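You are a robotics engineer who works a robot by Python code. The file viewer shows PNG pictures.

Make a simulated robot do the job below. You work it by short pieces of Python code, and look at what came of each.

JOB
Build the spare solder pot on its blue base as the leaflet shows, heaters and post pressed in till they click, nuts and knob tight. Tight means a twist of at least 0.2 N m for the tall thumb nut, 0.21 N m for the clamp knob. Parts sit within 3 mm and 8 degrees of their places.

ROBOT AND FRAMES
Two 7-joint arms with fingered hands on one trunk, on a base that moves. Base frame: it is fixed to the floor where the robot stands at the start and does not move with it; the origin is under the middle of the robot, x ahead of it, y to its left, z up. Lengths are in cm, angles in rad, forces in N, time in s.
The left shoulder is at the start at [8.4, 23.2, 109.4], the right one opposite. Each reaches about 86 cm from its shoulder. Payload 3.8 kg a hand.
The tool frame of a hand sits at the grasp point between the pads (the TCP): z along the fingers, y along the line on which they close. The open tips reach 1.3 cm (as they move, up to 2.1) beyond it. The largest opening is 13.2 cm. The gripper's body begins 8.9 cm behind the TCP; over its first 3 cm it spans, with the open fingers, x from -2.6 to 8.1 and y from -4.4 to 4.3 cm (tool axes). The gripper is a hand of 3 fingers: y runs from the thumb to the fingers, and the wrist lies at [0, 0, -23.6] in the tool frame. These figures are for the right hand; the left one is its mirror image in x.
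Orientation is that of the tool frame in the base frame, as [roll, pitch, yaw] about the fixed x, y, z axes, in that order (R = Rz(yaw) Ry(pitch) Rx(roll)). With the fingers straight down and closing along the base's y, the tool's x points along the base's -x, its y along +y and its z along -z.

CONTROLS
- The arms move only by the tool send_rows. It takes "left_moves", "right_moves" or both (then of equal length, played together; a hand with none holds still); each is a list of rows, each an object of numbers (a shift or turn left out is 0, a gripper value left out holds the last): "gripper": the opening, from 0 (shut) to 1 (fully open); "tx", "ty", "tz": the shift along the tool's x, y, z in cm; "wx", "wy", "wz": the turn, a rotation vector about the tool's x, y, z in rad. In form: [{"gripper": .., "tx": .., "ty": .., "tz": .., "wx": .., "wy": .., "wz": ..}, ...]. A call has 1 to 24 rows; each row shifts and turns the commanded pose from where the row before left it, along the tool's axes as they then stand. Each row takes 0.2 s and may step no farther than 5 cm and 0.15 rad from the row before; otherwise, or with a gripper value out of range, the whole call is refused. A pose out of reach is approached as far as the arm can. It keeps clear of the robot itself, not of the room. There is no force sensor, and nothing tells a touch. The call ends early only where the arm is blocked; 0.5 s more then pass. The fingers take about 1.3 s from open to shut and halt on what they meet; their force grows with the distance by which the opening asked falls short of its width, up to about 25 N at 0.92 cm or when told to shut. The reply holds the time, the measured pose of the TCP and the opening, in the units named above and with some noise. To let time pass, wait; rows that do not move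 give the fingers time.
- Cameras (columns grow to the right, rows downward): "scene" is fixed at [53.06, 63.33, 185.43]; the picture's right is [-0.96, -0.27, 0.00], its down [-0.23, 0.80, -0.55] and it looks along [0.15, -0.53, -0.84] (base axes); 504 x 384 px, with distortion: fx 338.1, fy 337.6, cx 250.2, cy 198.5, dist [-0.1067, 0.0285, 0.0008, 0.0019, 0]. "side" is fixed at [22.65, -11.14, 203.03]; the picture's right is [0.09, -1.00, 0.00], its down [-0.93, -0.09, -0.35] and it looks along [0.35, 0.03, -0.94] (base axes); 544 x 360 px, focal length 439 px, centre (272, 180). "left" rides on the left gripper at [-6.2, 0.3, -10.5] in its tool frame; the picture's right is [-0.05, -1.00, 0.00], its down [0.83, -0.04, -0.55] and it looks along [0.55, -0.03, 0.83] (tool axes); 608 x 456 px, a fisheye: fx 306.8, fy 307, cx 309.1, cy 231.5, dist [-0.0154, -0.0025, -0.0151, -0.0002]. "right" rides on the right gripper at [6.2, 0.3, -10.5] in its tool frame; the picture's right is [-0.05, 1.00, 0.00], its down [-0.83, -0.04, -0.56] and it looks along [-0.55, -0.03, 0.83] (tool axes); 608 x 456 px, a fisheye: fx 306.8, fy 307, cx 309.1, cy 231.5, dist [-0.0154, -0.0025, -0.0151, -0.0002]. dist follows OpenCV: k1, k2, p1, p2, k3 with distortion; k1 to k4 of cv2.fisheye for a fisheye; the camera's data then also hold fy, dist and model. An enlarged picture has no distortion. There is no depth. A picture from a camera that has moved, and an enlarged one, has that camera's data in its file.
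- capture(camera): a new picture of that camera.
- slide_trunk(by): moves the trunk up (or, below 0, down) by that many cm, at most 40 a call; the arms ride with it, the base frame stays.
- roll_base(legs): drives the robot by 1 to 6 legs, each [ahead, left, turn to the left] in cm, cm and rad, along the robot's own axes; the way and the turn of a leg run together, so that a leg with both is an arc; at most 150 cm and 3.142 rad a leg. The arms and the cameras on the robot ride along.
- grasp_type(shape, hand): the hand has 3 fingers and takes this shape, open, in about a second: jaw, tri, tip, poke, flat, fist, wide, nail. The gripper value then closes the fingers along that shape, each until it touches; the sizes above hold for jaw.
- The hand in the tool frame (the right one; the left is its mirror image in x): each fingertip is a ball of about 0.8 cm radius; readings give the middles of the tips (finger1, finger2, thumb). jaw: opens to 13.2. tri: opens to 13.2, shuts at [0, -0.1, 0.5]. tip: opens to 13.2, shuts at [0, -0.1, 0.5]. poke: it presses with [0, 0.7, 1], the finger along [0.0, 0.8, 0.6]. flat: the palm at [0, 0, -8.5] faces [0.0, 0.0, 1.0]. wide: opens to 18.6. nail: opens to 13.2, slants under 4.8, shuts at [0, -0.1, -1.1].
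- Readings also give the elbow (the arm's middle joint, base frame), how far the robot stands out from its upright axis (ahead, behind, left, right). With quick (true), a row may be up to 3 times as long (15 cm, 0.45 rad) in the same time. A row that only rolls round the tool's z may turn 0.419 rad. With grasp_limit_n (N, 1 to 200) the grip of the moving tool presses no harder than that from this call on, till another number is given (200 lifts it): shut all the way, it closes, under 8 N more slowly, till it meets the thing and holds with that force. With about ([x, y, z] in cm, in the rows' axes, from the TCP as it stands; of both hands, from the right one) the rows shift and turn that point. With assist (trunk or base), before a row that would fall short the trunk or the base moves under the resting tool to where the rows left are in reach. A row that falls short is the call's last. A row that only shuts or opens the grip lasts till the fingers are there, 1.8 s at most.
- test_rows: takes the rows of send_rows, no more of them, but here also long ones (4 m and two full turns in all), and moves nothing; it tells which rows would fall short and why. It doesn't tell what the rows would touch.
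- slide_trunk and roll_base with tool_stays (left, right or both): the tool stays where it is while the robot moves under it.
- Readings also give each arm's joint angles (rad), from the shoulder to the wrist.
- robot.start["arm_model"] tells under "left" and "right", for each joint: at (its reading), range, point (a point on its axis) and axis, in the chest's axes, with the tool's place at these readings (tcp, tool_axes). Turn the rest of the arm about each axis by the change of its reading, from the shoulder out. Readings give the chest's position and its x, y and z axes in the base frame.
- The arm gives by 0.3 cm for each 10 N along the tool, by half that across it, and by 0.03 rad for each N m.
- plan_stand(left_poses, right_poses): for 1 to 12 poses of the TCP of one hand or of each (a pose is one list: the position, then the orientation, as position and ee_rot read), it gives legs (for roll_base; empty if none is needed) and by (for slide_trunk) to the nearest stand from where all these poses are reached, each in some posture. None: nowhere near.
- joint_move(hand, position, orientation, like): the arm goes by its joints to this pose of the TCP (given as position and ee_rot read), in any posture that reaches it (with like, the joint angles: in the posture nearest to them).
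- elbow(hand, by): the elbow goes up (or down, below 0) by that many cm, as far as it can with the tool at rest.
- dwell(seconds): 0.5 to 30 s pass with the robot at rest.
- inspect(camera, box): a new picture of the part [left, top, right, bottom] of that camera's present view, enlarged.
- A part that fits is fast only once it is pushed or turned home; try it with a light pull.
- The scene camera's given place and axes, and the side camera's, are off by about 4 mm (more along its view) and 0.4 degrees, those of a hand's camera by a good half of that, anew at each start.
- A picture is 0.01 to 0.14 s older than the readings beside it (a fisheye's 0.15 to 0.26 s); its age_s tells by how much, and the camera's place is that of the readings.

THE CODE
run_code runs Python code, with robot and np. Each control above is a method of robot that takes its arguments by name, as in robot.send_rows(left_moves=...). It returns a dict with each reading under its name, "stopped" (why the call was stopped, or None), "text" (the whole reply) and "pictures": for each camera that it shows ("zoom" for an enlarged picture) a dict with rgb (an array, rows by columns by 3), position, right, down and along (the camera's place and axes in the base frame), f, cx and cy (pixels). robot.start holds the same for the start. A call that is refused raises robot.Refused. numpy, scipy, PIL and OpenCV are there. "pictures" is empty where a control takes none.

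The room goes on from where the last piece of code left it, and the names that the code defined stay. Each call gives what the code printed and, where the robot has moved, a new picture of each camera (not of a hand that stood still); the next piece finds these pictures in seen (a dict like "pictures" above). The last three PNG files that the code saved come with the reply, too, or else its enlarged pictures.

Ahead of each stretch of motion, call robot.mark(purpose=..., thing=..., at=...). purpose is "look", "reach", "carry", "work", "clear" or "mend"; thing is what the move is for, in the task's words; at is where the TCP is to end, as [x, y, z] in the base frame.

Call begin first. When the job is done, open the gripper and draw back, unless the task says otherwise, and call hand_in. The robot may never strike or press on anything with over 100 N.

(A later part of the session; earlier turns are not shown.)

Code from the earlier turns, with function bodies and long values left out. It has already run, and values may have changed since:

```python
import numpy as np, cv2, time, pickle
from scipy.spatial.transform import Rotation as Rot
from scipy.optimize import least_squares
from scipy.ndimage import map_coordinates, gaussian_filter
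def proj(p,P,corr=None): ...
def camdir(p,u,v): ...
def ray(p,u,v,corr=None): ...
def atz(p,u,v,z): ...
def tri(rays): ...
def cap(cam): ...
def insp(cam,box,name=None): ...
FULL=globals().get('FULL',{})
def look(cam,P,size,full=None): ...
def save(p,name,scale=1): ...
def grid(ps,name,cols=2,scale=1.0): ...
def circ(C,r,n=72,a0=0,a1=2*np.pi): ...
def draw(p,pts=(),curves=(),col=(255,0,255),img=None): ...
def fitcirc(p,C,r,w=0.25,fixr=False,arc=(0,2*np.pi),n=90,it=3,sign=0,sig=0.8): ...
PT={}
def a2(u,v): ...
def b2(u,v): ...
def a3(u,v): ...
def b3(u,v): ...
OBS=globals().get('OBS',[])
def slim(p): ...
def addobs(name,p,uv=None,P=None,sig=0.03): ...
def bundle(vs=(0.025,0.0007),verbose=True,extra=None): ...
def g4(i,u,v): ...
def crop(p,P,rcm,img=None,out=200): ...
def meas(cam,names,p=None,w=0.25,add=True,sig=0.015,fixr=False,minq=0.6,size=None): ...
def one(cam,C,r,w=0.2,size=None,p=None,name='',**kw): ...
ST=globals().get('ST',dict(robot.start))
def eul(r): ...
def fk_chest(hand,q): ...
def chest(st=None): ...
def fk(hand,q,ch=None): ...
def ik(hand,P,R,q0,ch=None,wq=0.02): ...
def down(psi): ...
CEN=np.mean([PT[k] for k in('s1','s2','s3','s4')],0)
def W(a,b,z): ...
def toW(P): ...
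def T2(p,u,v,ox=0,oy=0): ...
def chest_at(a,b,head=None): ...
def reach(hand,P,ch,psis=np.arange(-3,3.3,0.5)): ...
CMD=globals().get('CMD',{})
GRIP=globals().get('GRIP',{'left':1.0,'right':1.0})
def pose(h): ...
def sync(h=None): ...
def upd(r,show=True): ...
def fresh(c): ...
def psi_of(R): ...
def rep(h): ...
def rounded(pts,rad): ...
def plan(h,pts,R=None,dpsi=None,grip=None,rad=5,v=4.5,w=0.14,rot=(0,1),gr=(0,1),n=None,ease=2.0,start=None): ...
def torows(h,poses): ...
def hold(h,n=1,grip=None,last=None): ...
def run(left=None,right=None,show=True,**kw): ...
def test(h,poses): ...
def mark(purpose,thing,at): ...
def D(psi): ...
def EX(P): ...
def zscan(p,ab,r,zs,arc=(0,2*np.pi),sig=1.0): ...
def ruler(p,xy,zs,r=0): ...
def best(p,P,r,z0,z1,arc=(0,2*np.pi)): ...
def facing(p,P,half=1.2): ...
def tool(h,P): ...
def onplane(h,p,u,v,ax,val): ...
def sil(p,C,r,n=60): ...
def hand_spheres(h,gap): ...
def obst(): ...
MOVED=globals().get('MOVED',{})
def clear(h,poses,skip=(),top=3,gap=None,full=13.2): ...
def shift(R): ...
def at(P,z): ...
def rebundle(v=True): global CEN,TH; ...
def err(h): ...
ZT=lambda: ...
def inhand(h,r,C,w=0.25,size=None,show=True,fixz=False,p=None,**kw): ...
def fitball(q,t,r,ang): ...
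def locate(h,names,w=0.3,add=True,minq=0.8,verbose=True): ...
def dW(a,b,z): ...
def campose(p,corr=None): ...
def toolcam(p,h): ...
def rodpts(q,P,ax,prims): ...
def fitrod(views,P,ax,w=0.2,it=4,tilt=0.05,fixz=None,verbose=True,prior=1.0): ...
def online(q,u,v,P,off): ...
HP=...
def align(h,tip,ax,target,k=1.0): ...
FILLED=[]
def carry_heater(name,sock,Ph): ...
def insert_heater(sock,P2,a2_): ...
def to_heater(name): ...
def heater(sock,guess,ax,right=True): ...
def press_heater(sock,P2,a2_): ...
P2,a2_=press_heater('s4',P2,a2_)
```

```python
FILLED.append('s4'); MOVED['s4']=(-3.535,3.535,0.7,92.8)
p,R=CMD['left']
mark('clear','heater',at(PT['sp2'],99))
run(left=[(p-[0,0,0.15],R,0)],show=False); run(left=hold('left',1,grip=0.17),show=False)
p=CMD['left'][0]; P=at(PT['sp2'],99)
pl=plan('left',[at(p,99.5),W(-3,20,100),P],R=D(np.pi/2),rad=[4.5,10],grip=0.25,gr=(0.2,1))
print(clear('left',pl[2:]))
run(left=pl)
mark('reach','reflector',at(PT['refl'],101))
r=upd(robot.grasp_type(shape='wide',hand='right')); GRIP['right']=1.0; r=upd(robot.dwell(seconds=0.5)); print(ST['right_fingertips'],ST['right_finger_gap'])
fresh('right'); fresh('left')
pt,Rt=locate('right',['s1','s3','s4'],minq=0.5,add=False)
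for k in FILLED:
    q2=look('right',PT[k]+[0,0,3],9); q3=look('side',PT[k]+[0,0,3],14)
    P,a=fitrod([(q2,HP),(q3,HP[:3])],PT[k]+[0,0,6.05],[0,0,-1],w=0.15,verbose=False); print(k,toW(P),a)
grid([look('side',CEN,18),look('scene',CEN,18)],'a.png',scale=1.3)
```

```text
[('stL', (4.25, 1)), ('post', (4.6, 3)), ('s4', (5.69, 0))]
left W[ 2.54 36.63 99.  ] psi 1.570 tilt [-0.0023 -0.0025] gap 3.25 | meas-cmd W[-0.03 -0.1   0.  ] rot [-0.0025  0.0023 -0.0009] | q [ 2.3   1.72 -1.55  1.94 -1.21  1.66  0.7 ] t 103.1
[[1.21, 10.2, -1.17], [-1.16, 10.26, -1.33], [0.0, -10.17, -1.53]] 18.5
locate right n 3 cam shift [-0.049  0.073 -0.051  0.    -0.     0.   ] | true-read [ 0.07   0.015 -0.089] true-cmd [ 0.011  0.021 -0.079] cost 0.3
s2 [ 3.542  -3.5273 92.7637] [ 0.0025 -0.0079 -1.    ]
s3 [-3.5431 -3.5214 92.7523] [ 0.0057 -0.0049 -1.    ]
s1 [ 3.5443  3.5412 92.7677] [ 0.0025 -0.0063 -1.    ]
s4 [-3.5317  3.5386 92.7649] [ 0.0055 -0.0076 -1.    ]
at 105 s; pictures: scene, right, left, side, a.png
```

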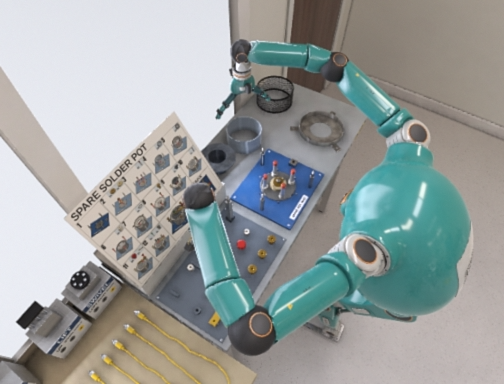

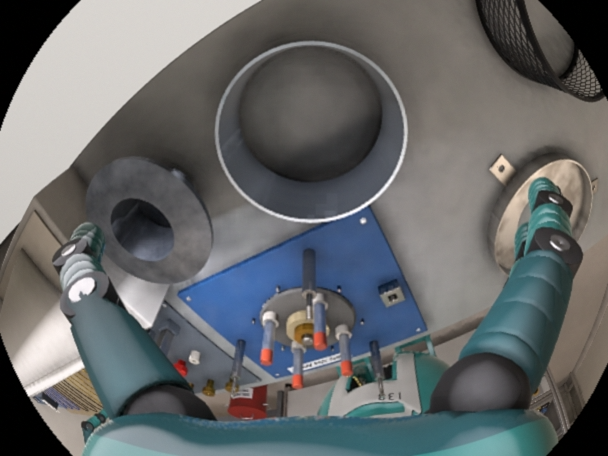

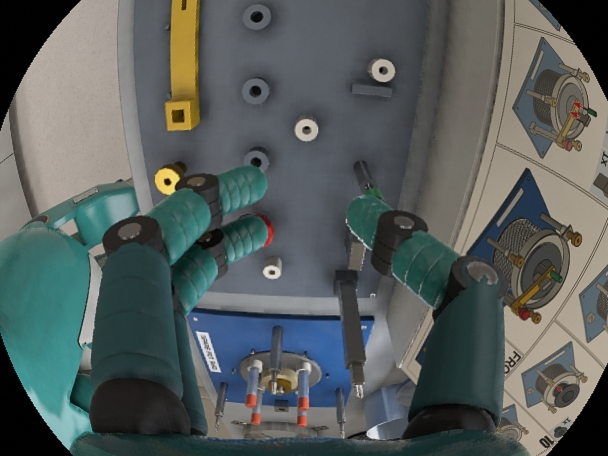

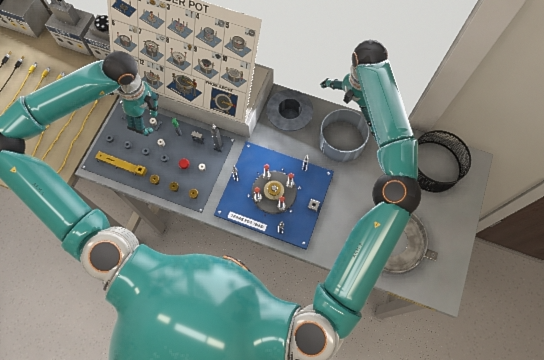

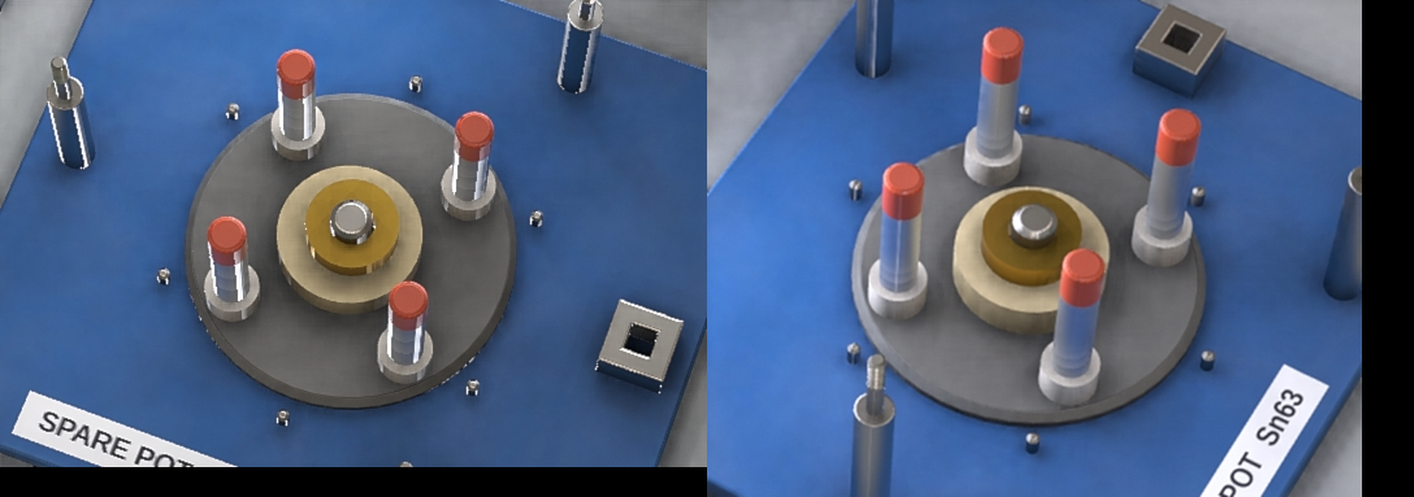

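```python
f=toolcam(FULL['right'],'right')
def onpl(f,u,v,x): o,d=ray(f,u,v); return o+d*(x-o[0])/d[0]
for u,v,x in [(555,197,2.1),(559,243,2.2),(68,250,1.0),(80,288,1.1)]: print(onpl(f,u,v,x).round(2))
q=look('right',PT['refl'],17)
for r_ in(6.6,6.8):
    C,r2,rms,g=fitcirc(q,PT['refl'],r_,w=0.1); print(toW(C),r2,rms,g)
print('in tool',(C-pt)@Rt)
# hearth and guide pins
q2=look('side',CEN,18); 
for z,r_ in((85.48,6.3),(85.3,6.5),(84.7,6.5)): print(fitcirc(q2,at(CEN,z),r_,w=0.12,arc=(2.2,3.6) if z<85.4 else(0,6.28),fixr=False))
for u,v in[(233,110),(416,83),(537,218),(473,387),(283,417),(164,275)]: 
    X=toW(atz(q2,u/1.3,v/1.3,85.3)); print(X.round(2),np.hypot(*X[:2]).round(2))
save(draw(q,[],[circ(C,6.8),circ(C,6.6)]),'a.png')
```

```text
[ 2.1   8.9  -3.01]
[ 2.2   6.61 -5.76]
[ 1.   -9.49 -3.34]
[ 1.1  -7.04 -5.49]
[ 22.6768 -13.0504  90.8884] 6.591690405406017 0.002762415253310738 1.0
[ 22.671  -13.0476  90.8884] 6.853516441700961 0.003639381305081871 1.0
in tool [ 0.064   0.1142 10.032 ]
(array([63.563 , -7.6277, 85.48  ]), np.float64(6.240561704347554), 0.019032334732191025, 0.6777777777777778)
(array([63.3871, -7.6583, 85.3   ]), np.float64(6.449010170080778), 0.005775452344824797, 0.9)
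(array([63.974 , -7.7854, 84.7   ]), np.float64(6.879537755803359), 0.013122340769578142, 0.9111111111111111)
[ 3.72  6.38 85.3 ] 7.38
[ 7.35  0.01 85.3 ] 7.35
[ 3.69 -6.36 85.3 ] 7.35
[-3.64 -6.35 85.3 ] 7.32
[-7.32  0.02 85.3 ] 7.32
[-3.62  6.38 85.3 ] 7.34
at 105 s; pictures: a.png
```

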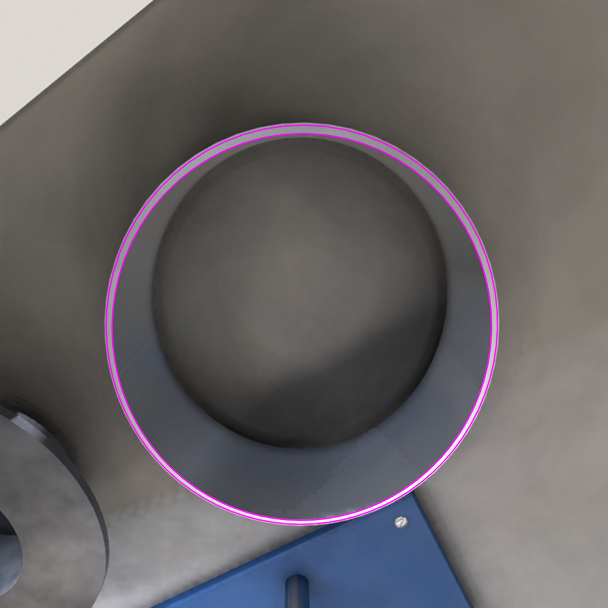

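```python
PT['refl']=C.copy()
p,R=CMD['right']; OFFR=pt-p
P=at(PT['refl'],91.8)-R[:,1]*0.05-OFFR
mark('reach','reflector',P)
pr=plan('right',[P],grip=0.83,v=3)
r=run(right=pr+hold('right',3,last=pr[-1])); print(ST['right_fingertips'])
C=inhand('right',6.6,[0,0.05,0.9],w=0.15,size=17); save(inhand.img,'a.png')
```

```text
right W[ 22.52 -12.98  91.8 ] psi 2.686 tilt [-0.0042  0.0058] gap 15.02 | meas-cmd W[-0.16  0.04 -0.08] rot [0.0058 0.0042 0.0019] | q [ 2.22  0.82 -1.67  1.04  1.94 -1.5   2.68] t 106.8
[[1.15, 8.31, 0.01], [-1.19, 8.43, 0.03], [0.05, -8.48, -0.15]]
in right tool [0.063 0.05  0.916] rms 0.010 good 0.91
at 107 s; pictures: scene, right, side, a.png
```

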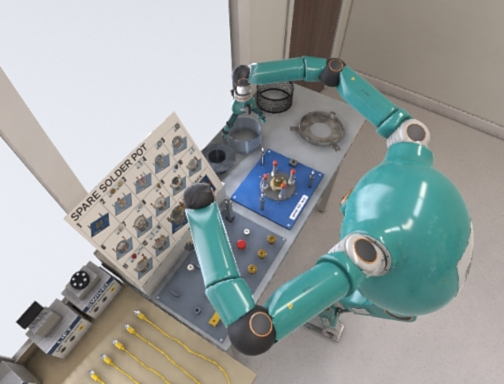

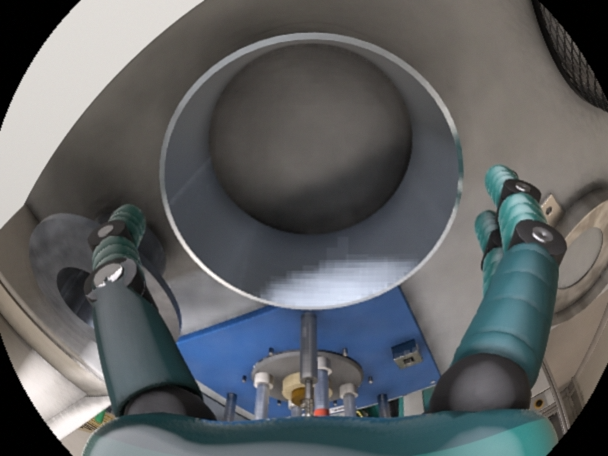

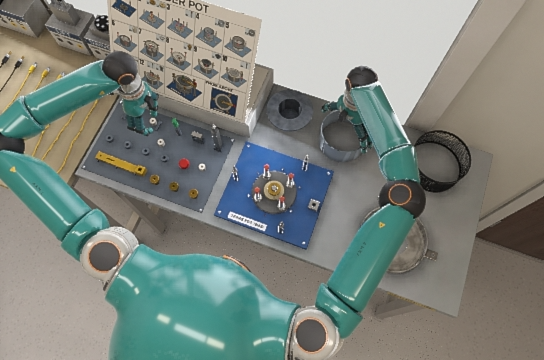

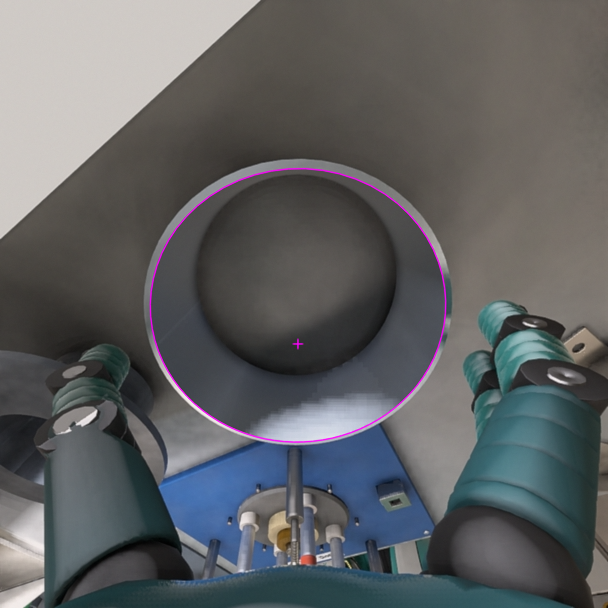

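```python
p,R=CMD['right']; P=p+R@(C-[0,0.05,-0.7])
mark('reach','reflector',P)
pr=plan('right',[P],v=1.0,ease=1.3,grip=0.81)
run(right=pr,show=False); r=run(right=hold('right',1,grip=0),grasp_limit_n=16); print(ST['right_fingertips'])
mark('carry','reflector',P+[0,0,3])
pr=plan('right',[P+[0,0,3]],v=1.2); r=run(right=pr+hold('right',2,last=pr[-1])); print(ST['right_fingertips'])
f=toolcam(fresh('right'),'right'); q=toolcam(look('right',np.array([0,0,-0.7]),17,full=f),'right')
RP=[('circ',6.6,0,0,355,72),('circ',6.6,7.0,-175,175,60)]
Ph,ah=fitrod([(q,RP)],[0,0.05,-0.7],[0,0,1],w=0.3); print(Ph,ah); save(fitrod.imgs[0],'a.png')
```

```text
right W[ 22.76 -13.12  90.25] psi 2.686 tilt [-0.0034  0.0052] gap 13.42 | meas-cmd W[ 0.02 -0.07 -0.01] rot [0.0052 0.0034 0.0019] | q [ 2.19  0.82 -1.67  1.05  1.92 -1.47  2.69] t 108.8
[[1.15, 7.5, 0.42], [-1.15, 7.48, 0.45], [-0.03, -7.62, 0.26]]
right W[ 22.72 -13.02  93.27] psi 2.686 tilt [-0.0029  0.0073] gap 13.06 | meas-cmd W[-0.02  0.03  0.01] rot [0.0073 0.0029 0.0019] | q [ 2.23  0.82 -1.65  1.03  1.93 -1.53  2.68] t 110.1
[[1.16, 7.42, 0.49], [-1.18, 7.52, 0.52], [-0.01, -7.75, 0.28]]
rod: good 121/132 rms 0.006 sd [0.002 0.001 0.002 0.    0.   ]
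[-0.0713 -0.0828 -0.5385] [0.0232 0.002  0.9997]
at 110 s; pictures: scene, right, side, a.png
```

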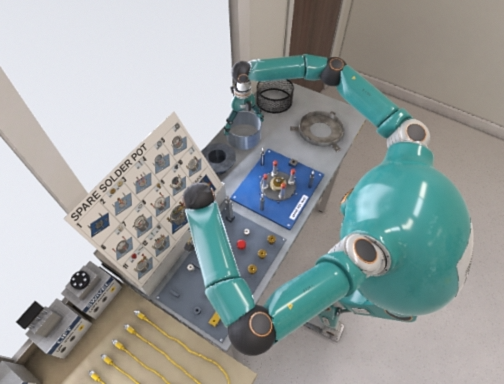

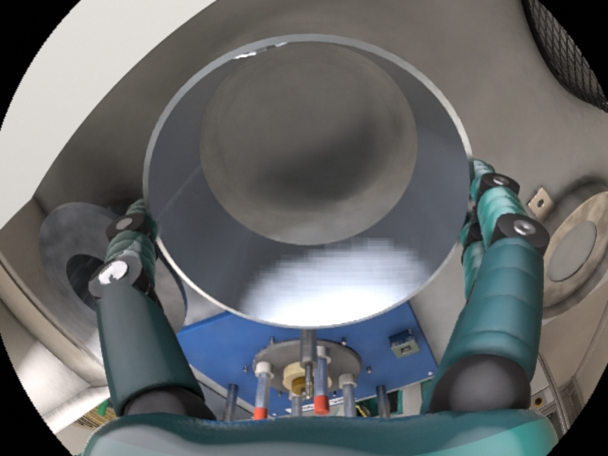

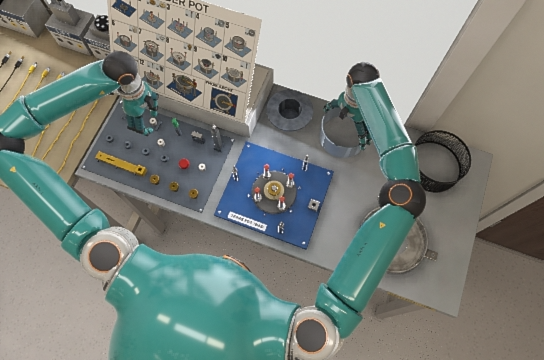

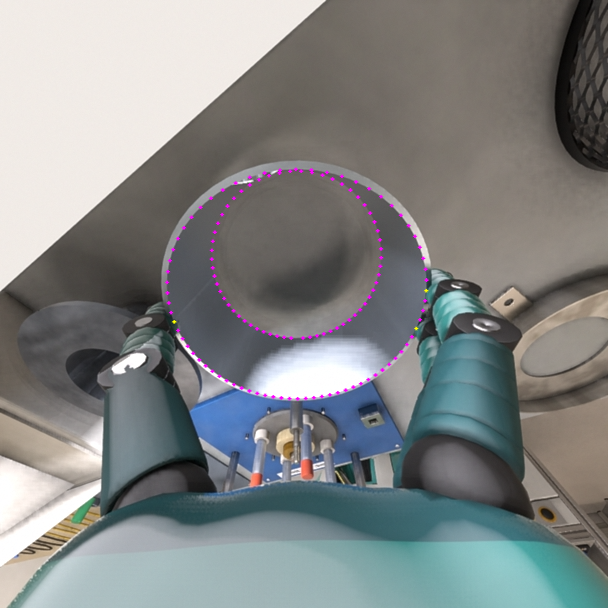

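```python
MOVED['refl']=None
for i,o in enumerate(OBS):
    if o[0]=='refl': OBS[i]=('refl0',)+o[1:]
PT['refl0']=PT['refl'].copy()
p,R=CMD['right']; R2=D(-2.4); R2=Rot.from_rotvec(np.cross(R2@ah,[0,0,-1.])).as_matrix()@R2
P=at(CEN,100.4)-R2@Ph-OFFR
pr=plan('right',[at(p,103),at(P,103),P],R=R2,dpsi=1.2,rad=[4,3],v=3.5,rot=(0.15,0.9))
mark('carry','reflector',P)
r=run(right=pr+hold('right',3,last=pr[-1])); print(ST['right_fingertips'])
f=toolcam(fresh('right'),'right'); q=toolcam(look('right',np.array([0,0,-0.7]),17,full=f),'right')
Ph,ah=fitrod([(q,RP)],Ph,ah,w=0.3); print(Ph,ah); im=fitrod.imgs[0]
pt,Rt=locate('right',['s1','s2','s3','s4'],minq=0.5,add=False)
print('top',toW(pt+Rt@Ph),'bottom',toW(pt+Rt@(Ph+7*ah)))
grid([im]+[np.vstack([np.hstack(locate.tiles[:2]),np.hstack(locate.tiles[2:])])],'a.png')
```

```text
right W[ 0.06 -0.04 99.83] psi -2.398 tilt [-0.0216 -0.0104] gap 13.09 | meas-cmd W[-0.02 -0.   -0.11] rot [-0.0016  0.      0.0017] | q [ 2.44  0.87 -1.45  1.83  2.05 -1.55  2.3 ] t 113.6
[[1.25, 7.48, 0.57], [-1.28, 7.44, 0.42], [-0.01, -7.51, 0.33]]
rod: good 109/132 rms 0.010 sd [0.004 0.001 0.002 0.    0.   ]
[ 0.1036 -0.0311 -0.1295] [-0.0016 -0.0268  0.9996]
locate right n 4 cam shift [-0.013 -0.044  0.072  0.     0.     0.001] | true-read [0.026 0.052 0.097] true-cmd [ 0.001  0.05  -0.012] cost 1.1
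top [  0.1453   0.1036 100.054 ] bottom [-0.1159  0.1187 93.0588]
at 114 s; pictures: scene, right, side, a.png
```

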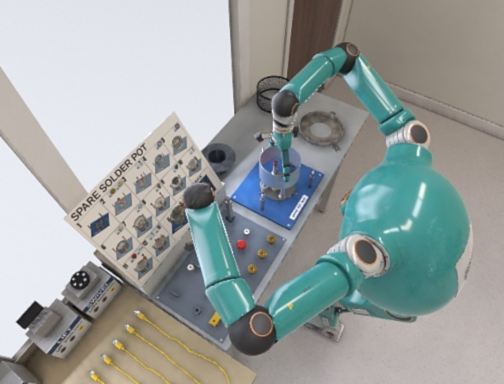

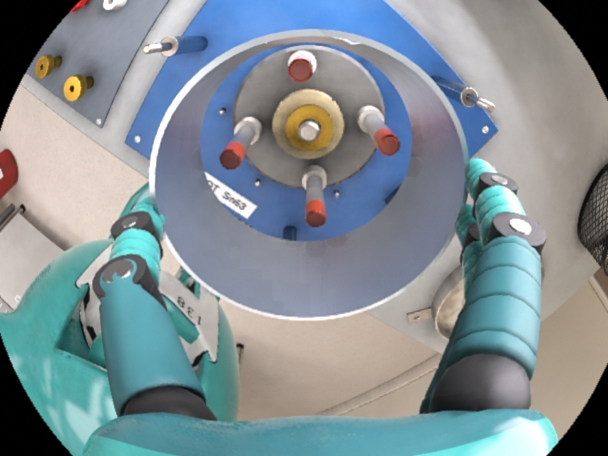

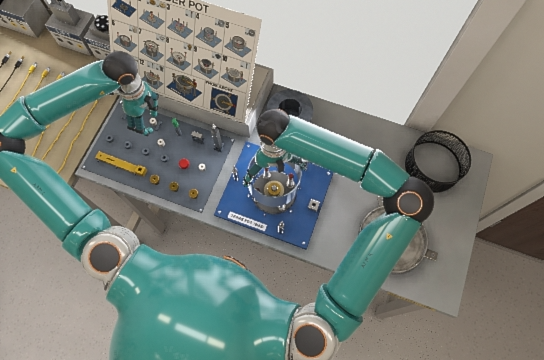

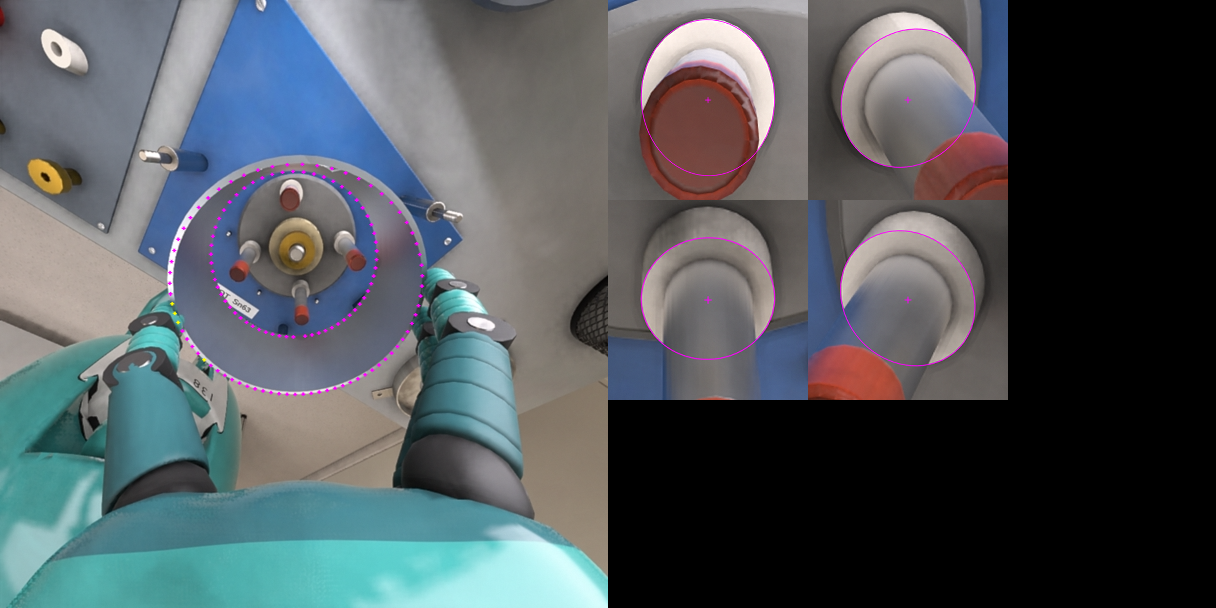

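```python
bot=pt+Rt@(Ph+7*ah)
Pn,Rn=align('right',bot,Rt@ah,at(CEN,86.2))
p,R=CMD['right']; mark('carry','reflector',Pn)
pr=plan('right',[at(Pn,p[2]-1.0),Pn],R=Rn,rad=0.5,v=2.5,rot=(0,0.5),ease=1.5)
r=run(right=pr+hold('right',2,last=pr[-1]),grasp_limit_n=25); print(ST['right_fingertips'])
def ringfit(h,Ph,ah,prims,size,lm,**kw):
    f=toolcam(fresh(h),h); q=toolcam(look(h,np.array(Ph),size,full=f),h)
    Ph,ah=fitrod([(q,prims)],Ph,ah,w=0.35,verbose=False); Ph,ah=fitrod([(q,prims)],Ph,ah,w=0.12); im=fitrod.imgs[0]
    pt,Rt=locate(h,lm,minq=0.5,add=False)
    return Ph,ah,pt,Rt,im
Ph,ah,pt,Rt,im=ringfit('right',Ph,ah,RP,17,['s1','s2','s3','s4']); print(Ph,ah)
print('top',toW(pt+Rt@Ph),'bottom',toW(pt+Rt@(Ph+7*ah))); save(im,'a.png')
```

```text
right W[-0.02  0.   93.  ] psi -2.397 tilt [ 0.0125 -0.0178] gap 12.96 | meas-cmd W[ 0.03  0.15 -0.08] rot [0.0029 0.0013 0.003 ] | q [ 2.34  0.86 -1.5   1.95  1.89 -1.43  2.38] t 115.1
[[1.25, 7.46, 0.47], [-1.24, 7.3, 0.52], [-0.01, -7.51, 0.33]]
rod: good 127/132 rms 0.005 sd [0.002 0.001 0.002 0.    0.   ]
locate right n 4 cam shift [ 0.086  0.018  0.122  0.006 -0.     0.007] | true-read [ 0.018 -0.052  0.18 ] true-cmd [0.048 0.099 0.097] cost 334.8
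[0.1425 0.0278 0.0576] [ 0.0054 -0.0294  0.9996]
top [ 0.118   0.0296 93.1233] bottom [ 0.0952  0.1567 86.1245]
at 115 s; pictures: scene, right, side, a.png
```

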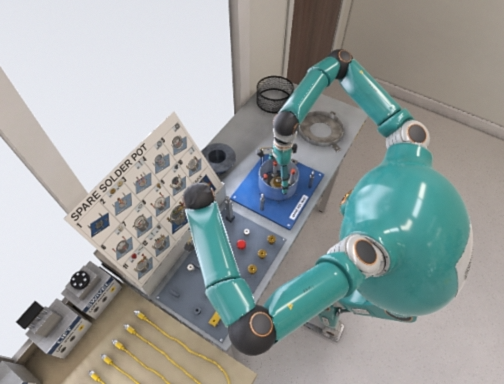

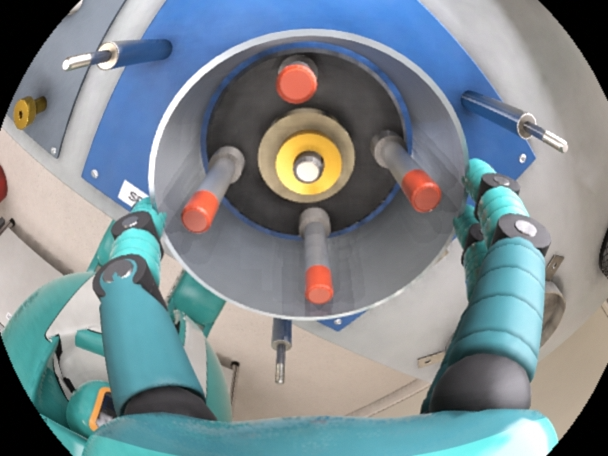

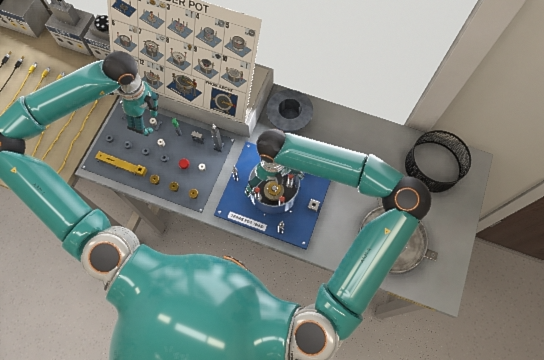

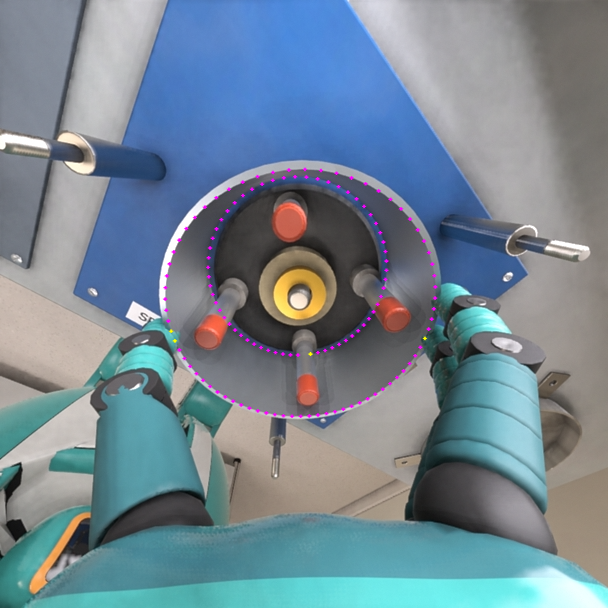

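```python
pt,Rt=locate('right',['s2','s3','s4'],minq=0.5,add=False)
top=pt+Rt@Ph; bot=pt+Rt@(Ph+7*ah); print('top',toW(top),'bottom',toW(bot))
q=look('scene',top-[0,0,3],20); P3,a3_=fitrod([(q,[('circ',6.6,0,0,355,72),('circ',6.85,7,-70,70,30)])],top,Rt@ah,w=0.2,fixz=0.05); print(toW(P3),toW(P3+7*a3_)); save(fitrod.imgs[0],'a.png',1.5)
```

```text
locate right n 3 cam shift [ 0.006  0.098  0.175  0.007 -0.001  0.014] | true-read [-0.042 -0.02   0.226] true-cmd [-0.012  0.131  0.142] cost 396.5
top [ 0.0581  0.0624 93.1694] bottom [ 0.0421  0.1934 86.1706]
rod: good 90/102 rms 0.007 sd [0.002 0.01  0.015 0.    0.   ]
[ 0.077   0.1307 93.027 ] [ 0.1039  0.2398 86.0279]
at 115 s; pictures: a.png
```

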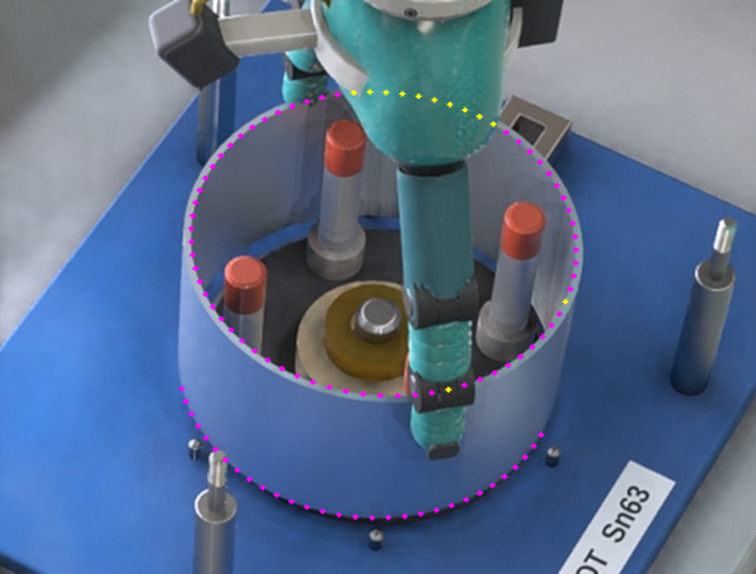

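```python
lib7=r'''
DOWN=np.array([0,0,-1.])
def edges(q,g,X,N,w):
    s=np.linspace(-w,w,41); uv=proj(q,(X[:,None]+N[:,None]*s[None,:,None]).reshape(-1,3))
    v=np.stack([map_coordinates(g[...,c],[uv[:,1]-.5,uv[:,0]-.5],order=1,mode='nearest') for c in range(3)],-1).reshape(len(X),-1,3)
    uv=uv.reshape(len(X),-1,2); m=np.linalg.norm(np.gradient(v,axis=1),axis=2); m=m*np.exp(-0.5*(s/w)**2); m[:,0]=m[:,-1]=0
    j=np.clip(m.argmax(1),1,39); I=np.arange(len(X)); den=m[I,j-1]-2*m[I,j]+m[I,j+1]
    off=np.where(den<0,0.5*(m[I,j-1]-m[I,j+1])/np.minimum(den,-1e-9),0)
    dn=(uv[:,21]-uv[:,19])/2; e=uv[I,j]+off[:,None]*dn
    teal=((v[...,1]-v[...,0]>18)&(v[...,2]-v[...,0]>14)&(v[...,1]>v[...,2]-12))
    jj=np.clip(j[:,None]+np.arange(-6,7),0,40); ok=~teal[I[:,None],jj].any(1)
    H,Wd=g.shape[:2]; ok&=(e[:,0]>2)&(e[:,0]<Wd-2)&(e[:,1]>2)&(e[:,1]<H-2)
    st=m[I,j]/np.linalg.norm(dn,axis=1)
    return e,dn/(dn**2).sum(1,keepdims=True)*(s[1]-s[0]),ok*np.clip(st/5,0,1)
def gradscore(q,g,X,N,d=0.015):
    a=proj(q,X+N*d); b=proj(q,X-N*d); H,Wd=g.shape[:2]
    va=np.stack([map_coordinates(g[...,c],[a[:,1]-.5,a[:,0]-.5],order=1,mode='nearest') for c in range(3)],-1)
    vb=np.stack([map_coordinates(g[...,c],[b[:,1]-.5,b[:,0]-.5],order=1,mode='nearest') for c in range(3)],-1)
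    return np.sqrt(np.linalg.norm(va-vb,axis=1)).sum()
LMK=globals().get('LMK',{})
def locate2(h,names,verbose=True,span=0.3):
    """true camera and tool pose from mapped upright parts; LMK[name]=(top point, primitives, picture size, centre drop)"""
    f=FULL.get(h) or fresh(h); f['true']=None; o,Rc=campose(f); V=[]
    for n in names:
        P,pr,size,drop=LMK[n]
        uv=proj(f,P-[0,0,drop]); H,Wd=f['rgb'].shape[:2]
        if not(8<uv[0]<Wd-8 and 8<uv[1]<H-8): print('  out of view',n); continue
        q=look(h,P-[0,0,drop],size); X,N=rodpts(q,P,DOWN,pr); V.append((q,gaussian_filter(q['rgb'].astype(float),(0.9,0.9,0)),X,N,n))
    def setp(x):
        t=(o+x[:3],Rot.from_rotvec(x[3:]).as_matrix()@Rc)
        for v in V: v[0]['true']=t
        return t
    G2=[gaussian_filter(v[0]['rgb'].astype(float),(2,2,0)) for v in V]
    best=(-1,None); st=np.arange(-span,span+1e-6,0.05)
    for dz in(-0.12,0,0.12):
        for dx in st:
            for dy in st:
                x=np.array([dx,dy,dz,0,0,0]); setp(x); sc=sum(gradscore(v[0],g,v[2],v[3],0.03) for v,g in zip(V,G2))
                if sc>best[0]: best=(sc,x)
    x=best[1]
    for w in(0.1,0.07,0.05):
        setp(x); E=[edges(v[0],v[1],v[2],v[3],w) for v in V]; WT=np.concatenate([e[2] for e in E])
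        def raw(x):
            setp(x); return np.concatenate([((proj(v[0],v[2])-e)*n).sum(1) for v,(e,n,wt) in zip(V,E)])
        def res(x):
            r=raw(x)/0.01; return np.r_[np.sign(r)*np.sqrt(np.log1p(r*r))*WT*0.5,x[:3]/0.15,x[3:]/0.0012]
        S=least_squares(res,x,x_scale=[1,1,1,.03,.03,.03]); x=S.x
    rr=raw(x); good=(np.abs(rr)<0.025)&(WT>0.3); t=setp(x); f['true']=t
    locate2.tiles=[]; k=0; txt=''
    for v in V:
        im=v[0]['rgb'].copy(); n=len(v[2])
        for (a,b),gd in zip(proj(v[0],v[2]),good[k:k+n]): cv2.circle(im,(int((a-.5)*16),int((b-.5)*16)),24,(255,0,255) if gd else(255,255,0),-1,cv2.LINE_AA,4)
        txt+=' %s %d/%d'%(v[4],good[k:k+n].sum(),n); k+=n; locate2.tiles.append(im)
    ot,Rt=campose(toolcam(f,h)); Rtool=t[1]@Rt.T; ptool=t[0]-Rtool@ot
    if verbose: print('locate',h,txt,'shift',x.round(3),'true-cmd',(toW(ptool)-toW(CMD[h][0])).round(3))
    return ptool,Rtool
def studprims(spacer=False,tray=False):
    return [('circ',0.2,0,100,260,10),('line',0.29,0.2,1.2,8),('line',0.29,1.5,2.4,6),('circ',0.65,3.0,-110,110,20),('line',0.65,3.2,5.0,8)]
'''
open('lib7.py','w').write(lib7); exec(lib7)
ZS=CEN[2]+7.53
for k,(a,b) in {'L':(0,11.5),'F':(9.96,-5.75),'N':(-9.96,-5.75)}.items(): LMK['st'+k]=(W(a,b,ZS),studprims(),6,2.0)
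for k in('s1','s2','s3','s4'): LMK['H'+k]=(PT[k]+[0,0,6.08],HP[:3],3.6,0.8)
pt,Rt=locate2('right',['Hs1','Hs2','Hs3','Hs4'])
top=pt+Rt@Ph; bot=pt+Rt@(Ph+7*ah); print('top',toW(top),'bottom',toW(bot))
T=[]
for k in 'LFN':
    P,pr,size,drop=LMK['st'+k]; q=look('right',P-[0,0,drop],size)
    P3,a3_=fitrod([(q,pr)],P,DOWN,w=0.12,tilt=0.0005,fixz=0.02); print(k,toW(P3)); T+=fitrod.imgs
grid(T,'a.png',cols=3)
```

```text
locate right  Hs1 45/56 Hs2 49/56 Hs3 51/56 Hs4 48/56 shift [ 0.118  0.036 -0.109  0.001 -0.001 -0.   ] true-cmd [ 0.068  0.098 -0.121]
top [ 0.1388  0.0282 92.9051] bottom [ 0.1321  0.1174 85.9057]
rod: good 56/74 rms 0.009 sd [0.004 0.011 0.017 0.    0.   ]
L [ 0.0233 11.4709 94.227 ]
rod: good 64/74 rms 0.010 sd [0.004 0.015 0.017 0.    0.   ]
F [ 9.9398 -5.719  94.2558]
rod: good 39/74 rms 0.007 sd [0.025 0.009 0.019 0.    0.   ]
N [-9.9526 -5.7351 94.2353]
at 115 s; pictures: a.png
```

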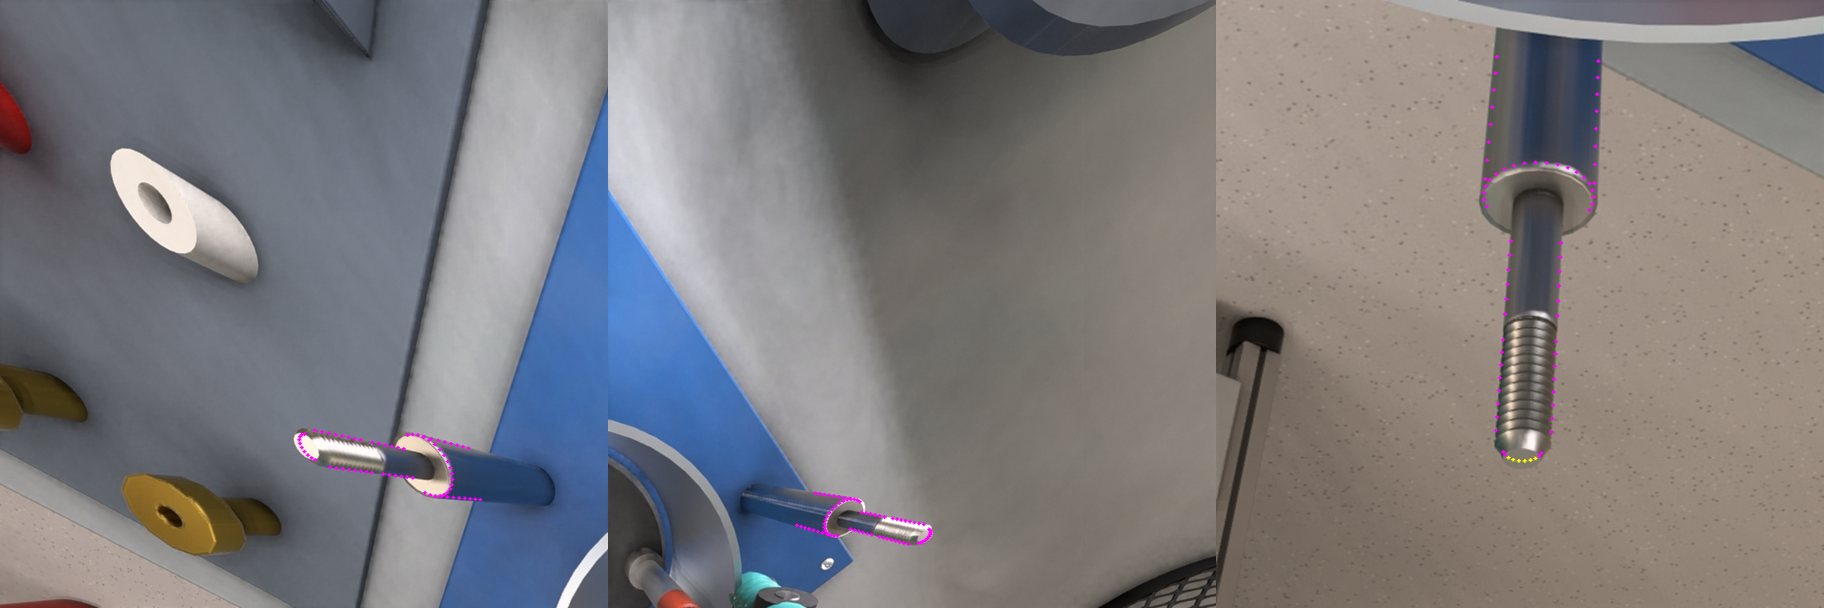

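```python
def studprims(): return [('circ',0.21,0,100,260,10),('line',0.3,0.25,1.2,8),('line',0.28,1.5,2.4,6),('circ',0.7,3.04,-110,110,20),('line',0.7,3.2,5.0,8)]
for k in 'LFN': LMK['st'+k]=(LMK['st'+k][0],studprims(),5,2.0)
Pn,Rn=align('right',bot,Rt@ah,at(CEN,84.62),k=0.7)
p,R=CMD['right']; mark('carry','reflector',Pn)
pr=[(at(Pn,p[2]-0.1),Rn,0)]+[(at(Pn,p[2]+(Pn[2]-p[2])*t),Rn,0) for t in(0.4,0.75,1)]
r=run(right=pr+hold('right',2,last=pr[-1])); print(ST['right_fingertips'])
def ringfit(h,Ph,ah,prims,size,lm,**kw):
    f=toolcam(fresh(h),h); q=toolcam(look(h,np.array(Ph),size,full=f),h)
    Ph,ah=fitrod([(q,prims)],Ph,ah,w=0.35,verbose=False); Ph,ah=fitrod([(q,prims)],Ph,ah,w=0.12); im=fitrod.imgs[0]
    pt,Rt=locate2(h,lm)
    return Ph,ah,pt,Rt,im
Ph,ah,pt,Rt,im=ringfit('right',Ph,ah,RP[:1],17,['Hs1','Hs2','Hs3','Hs4']); print(Ph,ah)
print('top',toW(pt+Rt@Ph),'bottom',toW(pt+Rt@(Ph+7*ah))); grid([im,look('scene',at(CEN,87),18)],'a.png')
```

```text
right W[-0.14 -0.13 91.95] psi -2.397 tilt [ 0.0166 -0.0236] gap 12.95 | meas-cmd W[0.05 0.07 0.15] rot [ 0.006  -0.0045  0.003 ] | q [ 2.33  0.85 -1.53  1.96  1.87 -1.4   2.4 ] t 116.4
[[1.25, 7.46, 0.47], [-1.24, 7.3, 0.52], [0.0, -7.37, 0.42]]
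rod: good 50/72 rms 0.009 sd [0.007 0.005 0.019 0.002 0.019]
locate right  Hs1 47/56 Hs2 48/56 Hs3 56/56 Hs4 55/56 shift [-0.011 -0.066  0.018  0.001 -0.001  0.001] true-cmd [0.065 0.045 0.109]
[ 0.1277 -0.0568 -0.1812] [ 0.0171 -0.0053  0.9998]
top [-0.074  -0.022  92.0887] bottom [ 0.1432 -0.04   85.092 ]
at 116 s; pictures: scene, right, side, a.png
```

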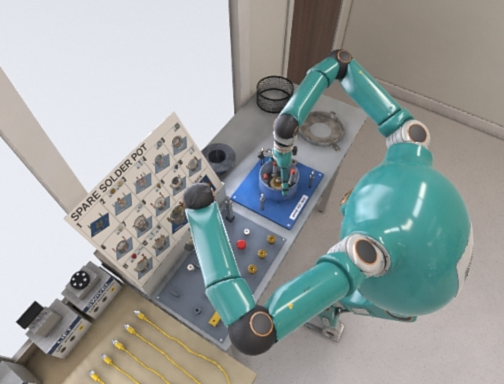

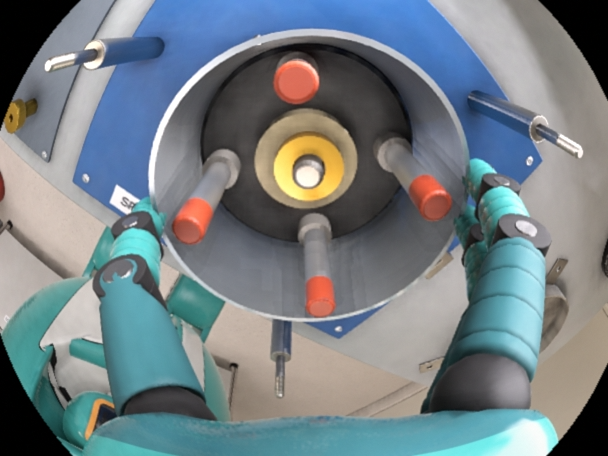

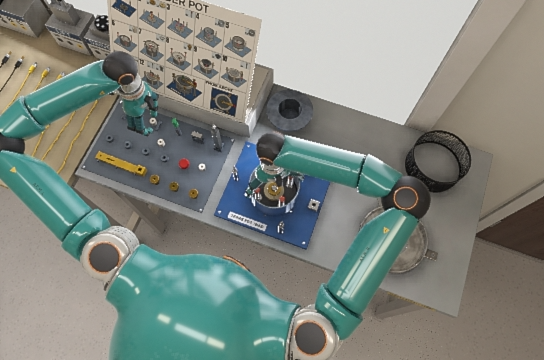

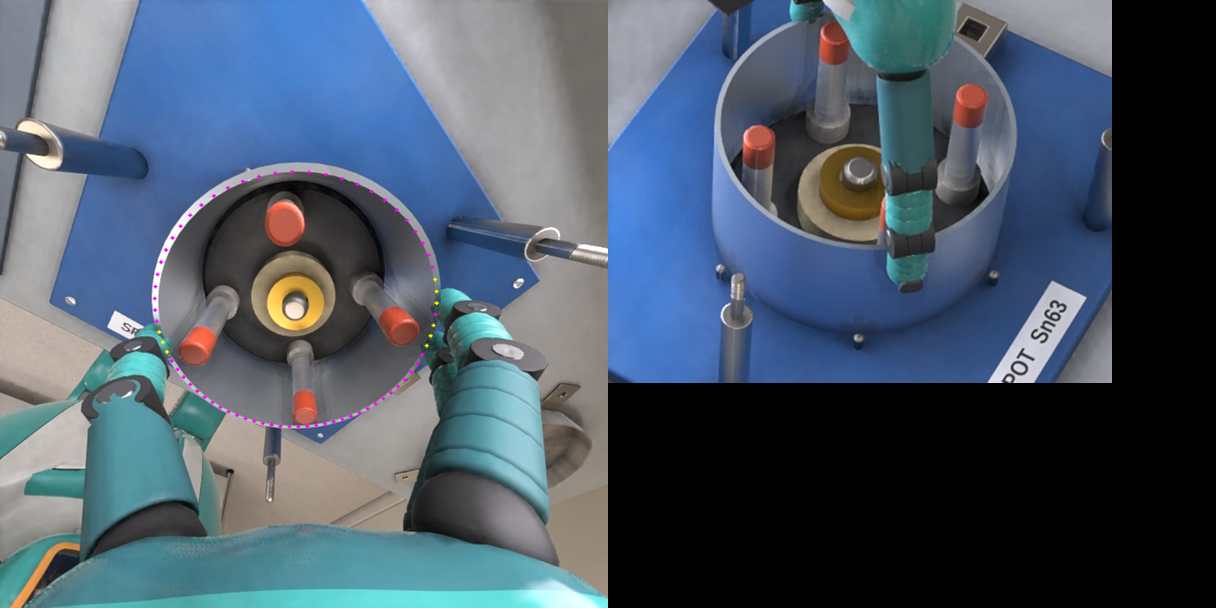

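```python
RT=[('circ',6.6,0,0,355,72),('circ',6.85,0,0,355,72)]
g0=at(CEN,91.8)
qr=look('right',g0,17); qs=look('scene',g0-[0,0,3],18); qd=look('side',g0-[0,0,3],18)
fresh('left'); locate2('left',['stL','Hs1','Hs4','stN']); ql=look('left',g0-[0,0,3],18)
P3,a3_=fitrod([(qr,RT),(qs,RT),(qd,RT),(ql,RT[:1]+[('circ',6.85,7,-70,70,30)])],g0,DOWN,w=0.12); print(toW(P3),toW(P3+7*a3_),a3_)
grid(fitrod.imgs,'a.png')
```

```text
locate left  stL 49/74 Hs1 41/56 Hs4 26/56 stN 60/74 shift [-0.  0. -0.  0.  0. -0.] true-cmd [-0.059 -0.097 -0.2  ]
rod: good 413/534 rms 0.008 sd [0.001 0.001 0.001 0.    0.   ]
[ 0.0217 -0.0644 91.8638] [ 0.0077 -0.056  84.8639] [-0.0016  0.0017 -1.    ]
at 116 s; pictures: a.png
```

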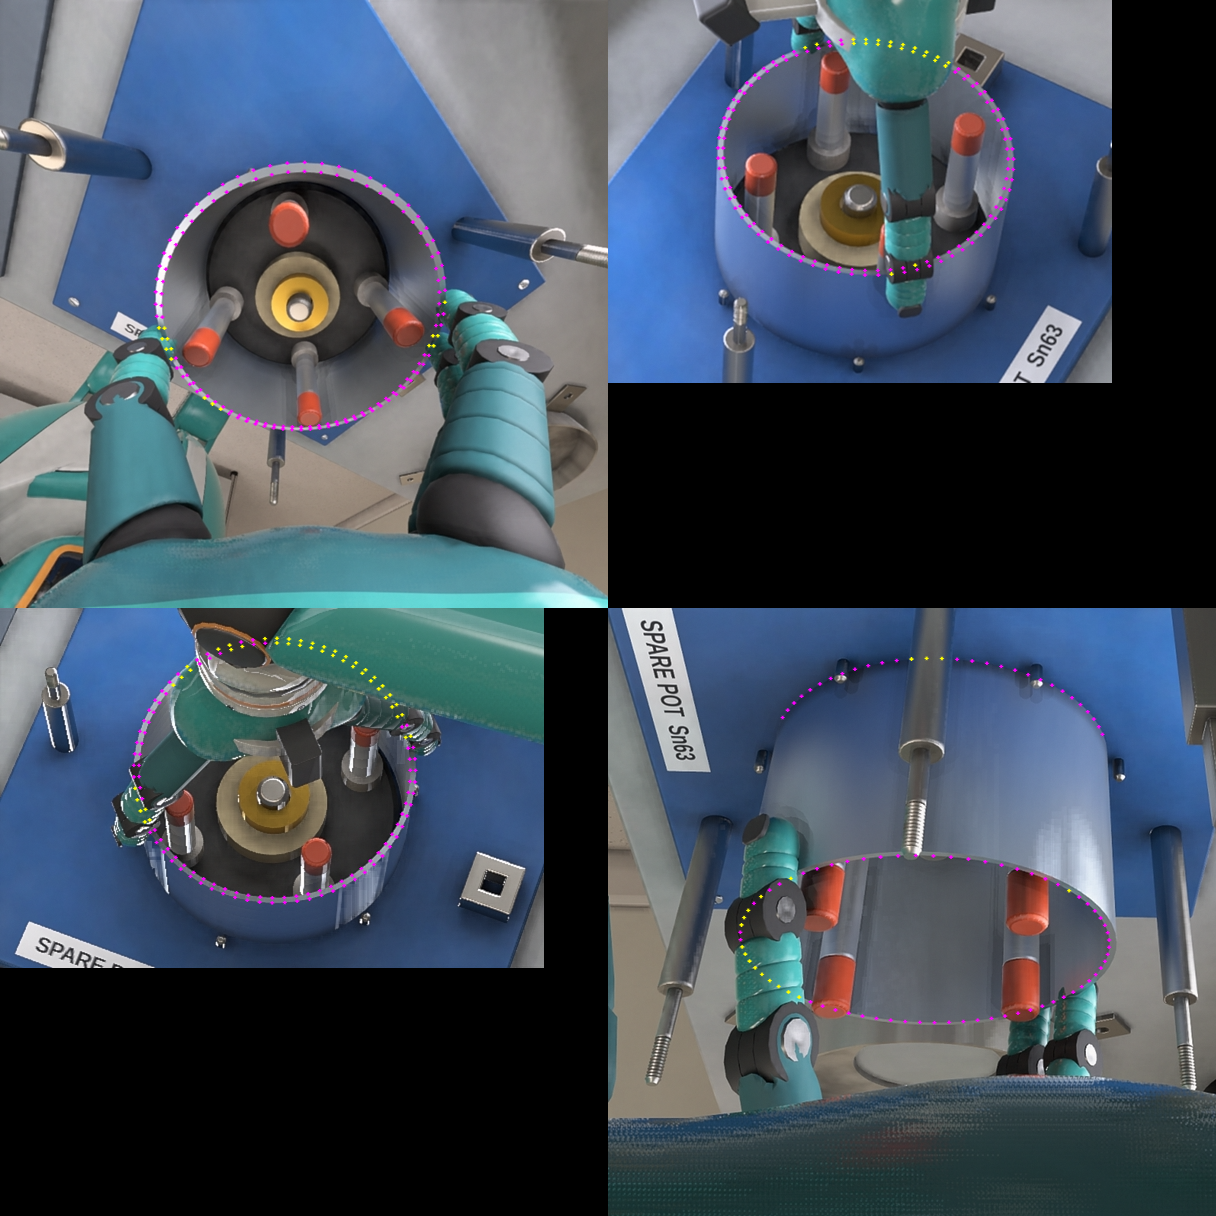

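```python
MOVED['refl']=(0,0,6.85,91.9)
p,R=CMD['right']; mark('clear','reflector',p)
run(right=[(p+[0,0,0.12],R,0)],show=False); run(right=hold('right',1,grip=0.82),show=False)
OFFR=dW(0.03,0.05,-0.1)
P=at(PT['mesh'],94.2)-OFFR
pr=plan('right',[at(p,99),at(P,99),P],R=D(-2.4),rad=[4,4],grip=0.97,gr=(0.2,0.8))
mark('reach','mesh guard',P)
r=run(right=pr+hold('right',3,last=pr[-1])); print(ST['right_fingertips'])
f=toolcam(fresh('right'),'right'); q=toolcam(look('right',np.array([0,0,2.4]),19,full=f),'right'); save(q,'a.png',1.6)
q3=look('side',at(CEN,91.8),18); P3,a3_=fitrod([(q3,RT),(look('scene',at(CEN,91.8),18),RT)],at(CEN,91.86),DOWN,w=0.12); print('reflector',toW(P3),a3_)
```

```text
right W[ 24.2  -40.8   94.32] psi -2.402 tilt [-0.0025  0.0028] gap 17.98 | meas-cmd W[-0.01 -0.02  0.02] rot [ 0.0027  0.0025 -0.0023] | q [ 2.08  1.08 -1.5   0.59  1.78 -1.68  0.81] t 122.0
[[1.19, 9.71, -1.02], [-1.21, 9.94, -0.95], [-0.01, -9.93, -1.41]]
rod: good 285/288 rms 0.005 sd [0.001 0.001 0.002 0.001 0.   ]
reflector [ 0.022  -0.064  91.8924] [-0.003   0.0004 -1.    ]
at 122 s; pictures: scene, right, side, a.png
```

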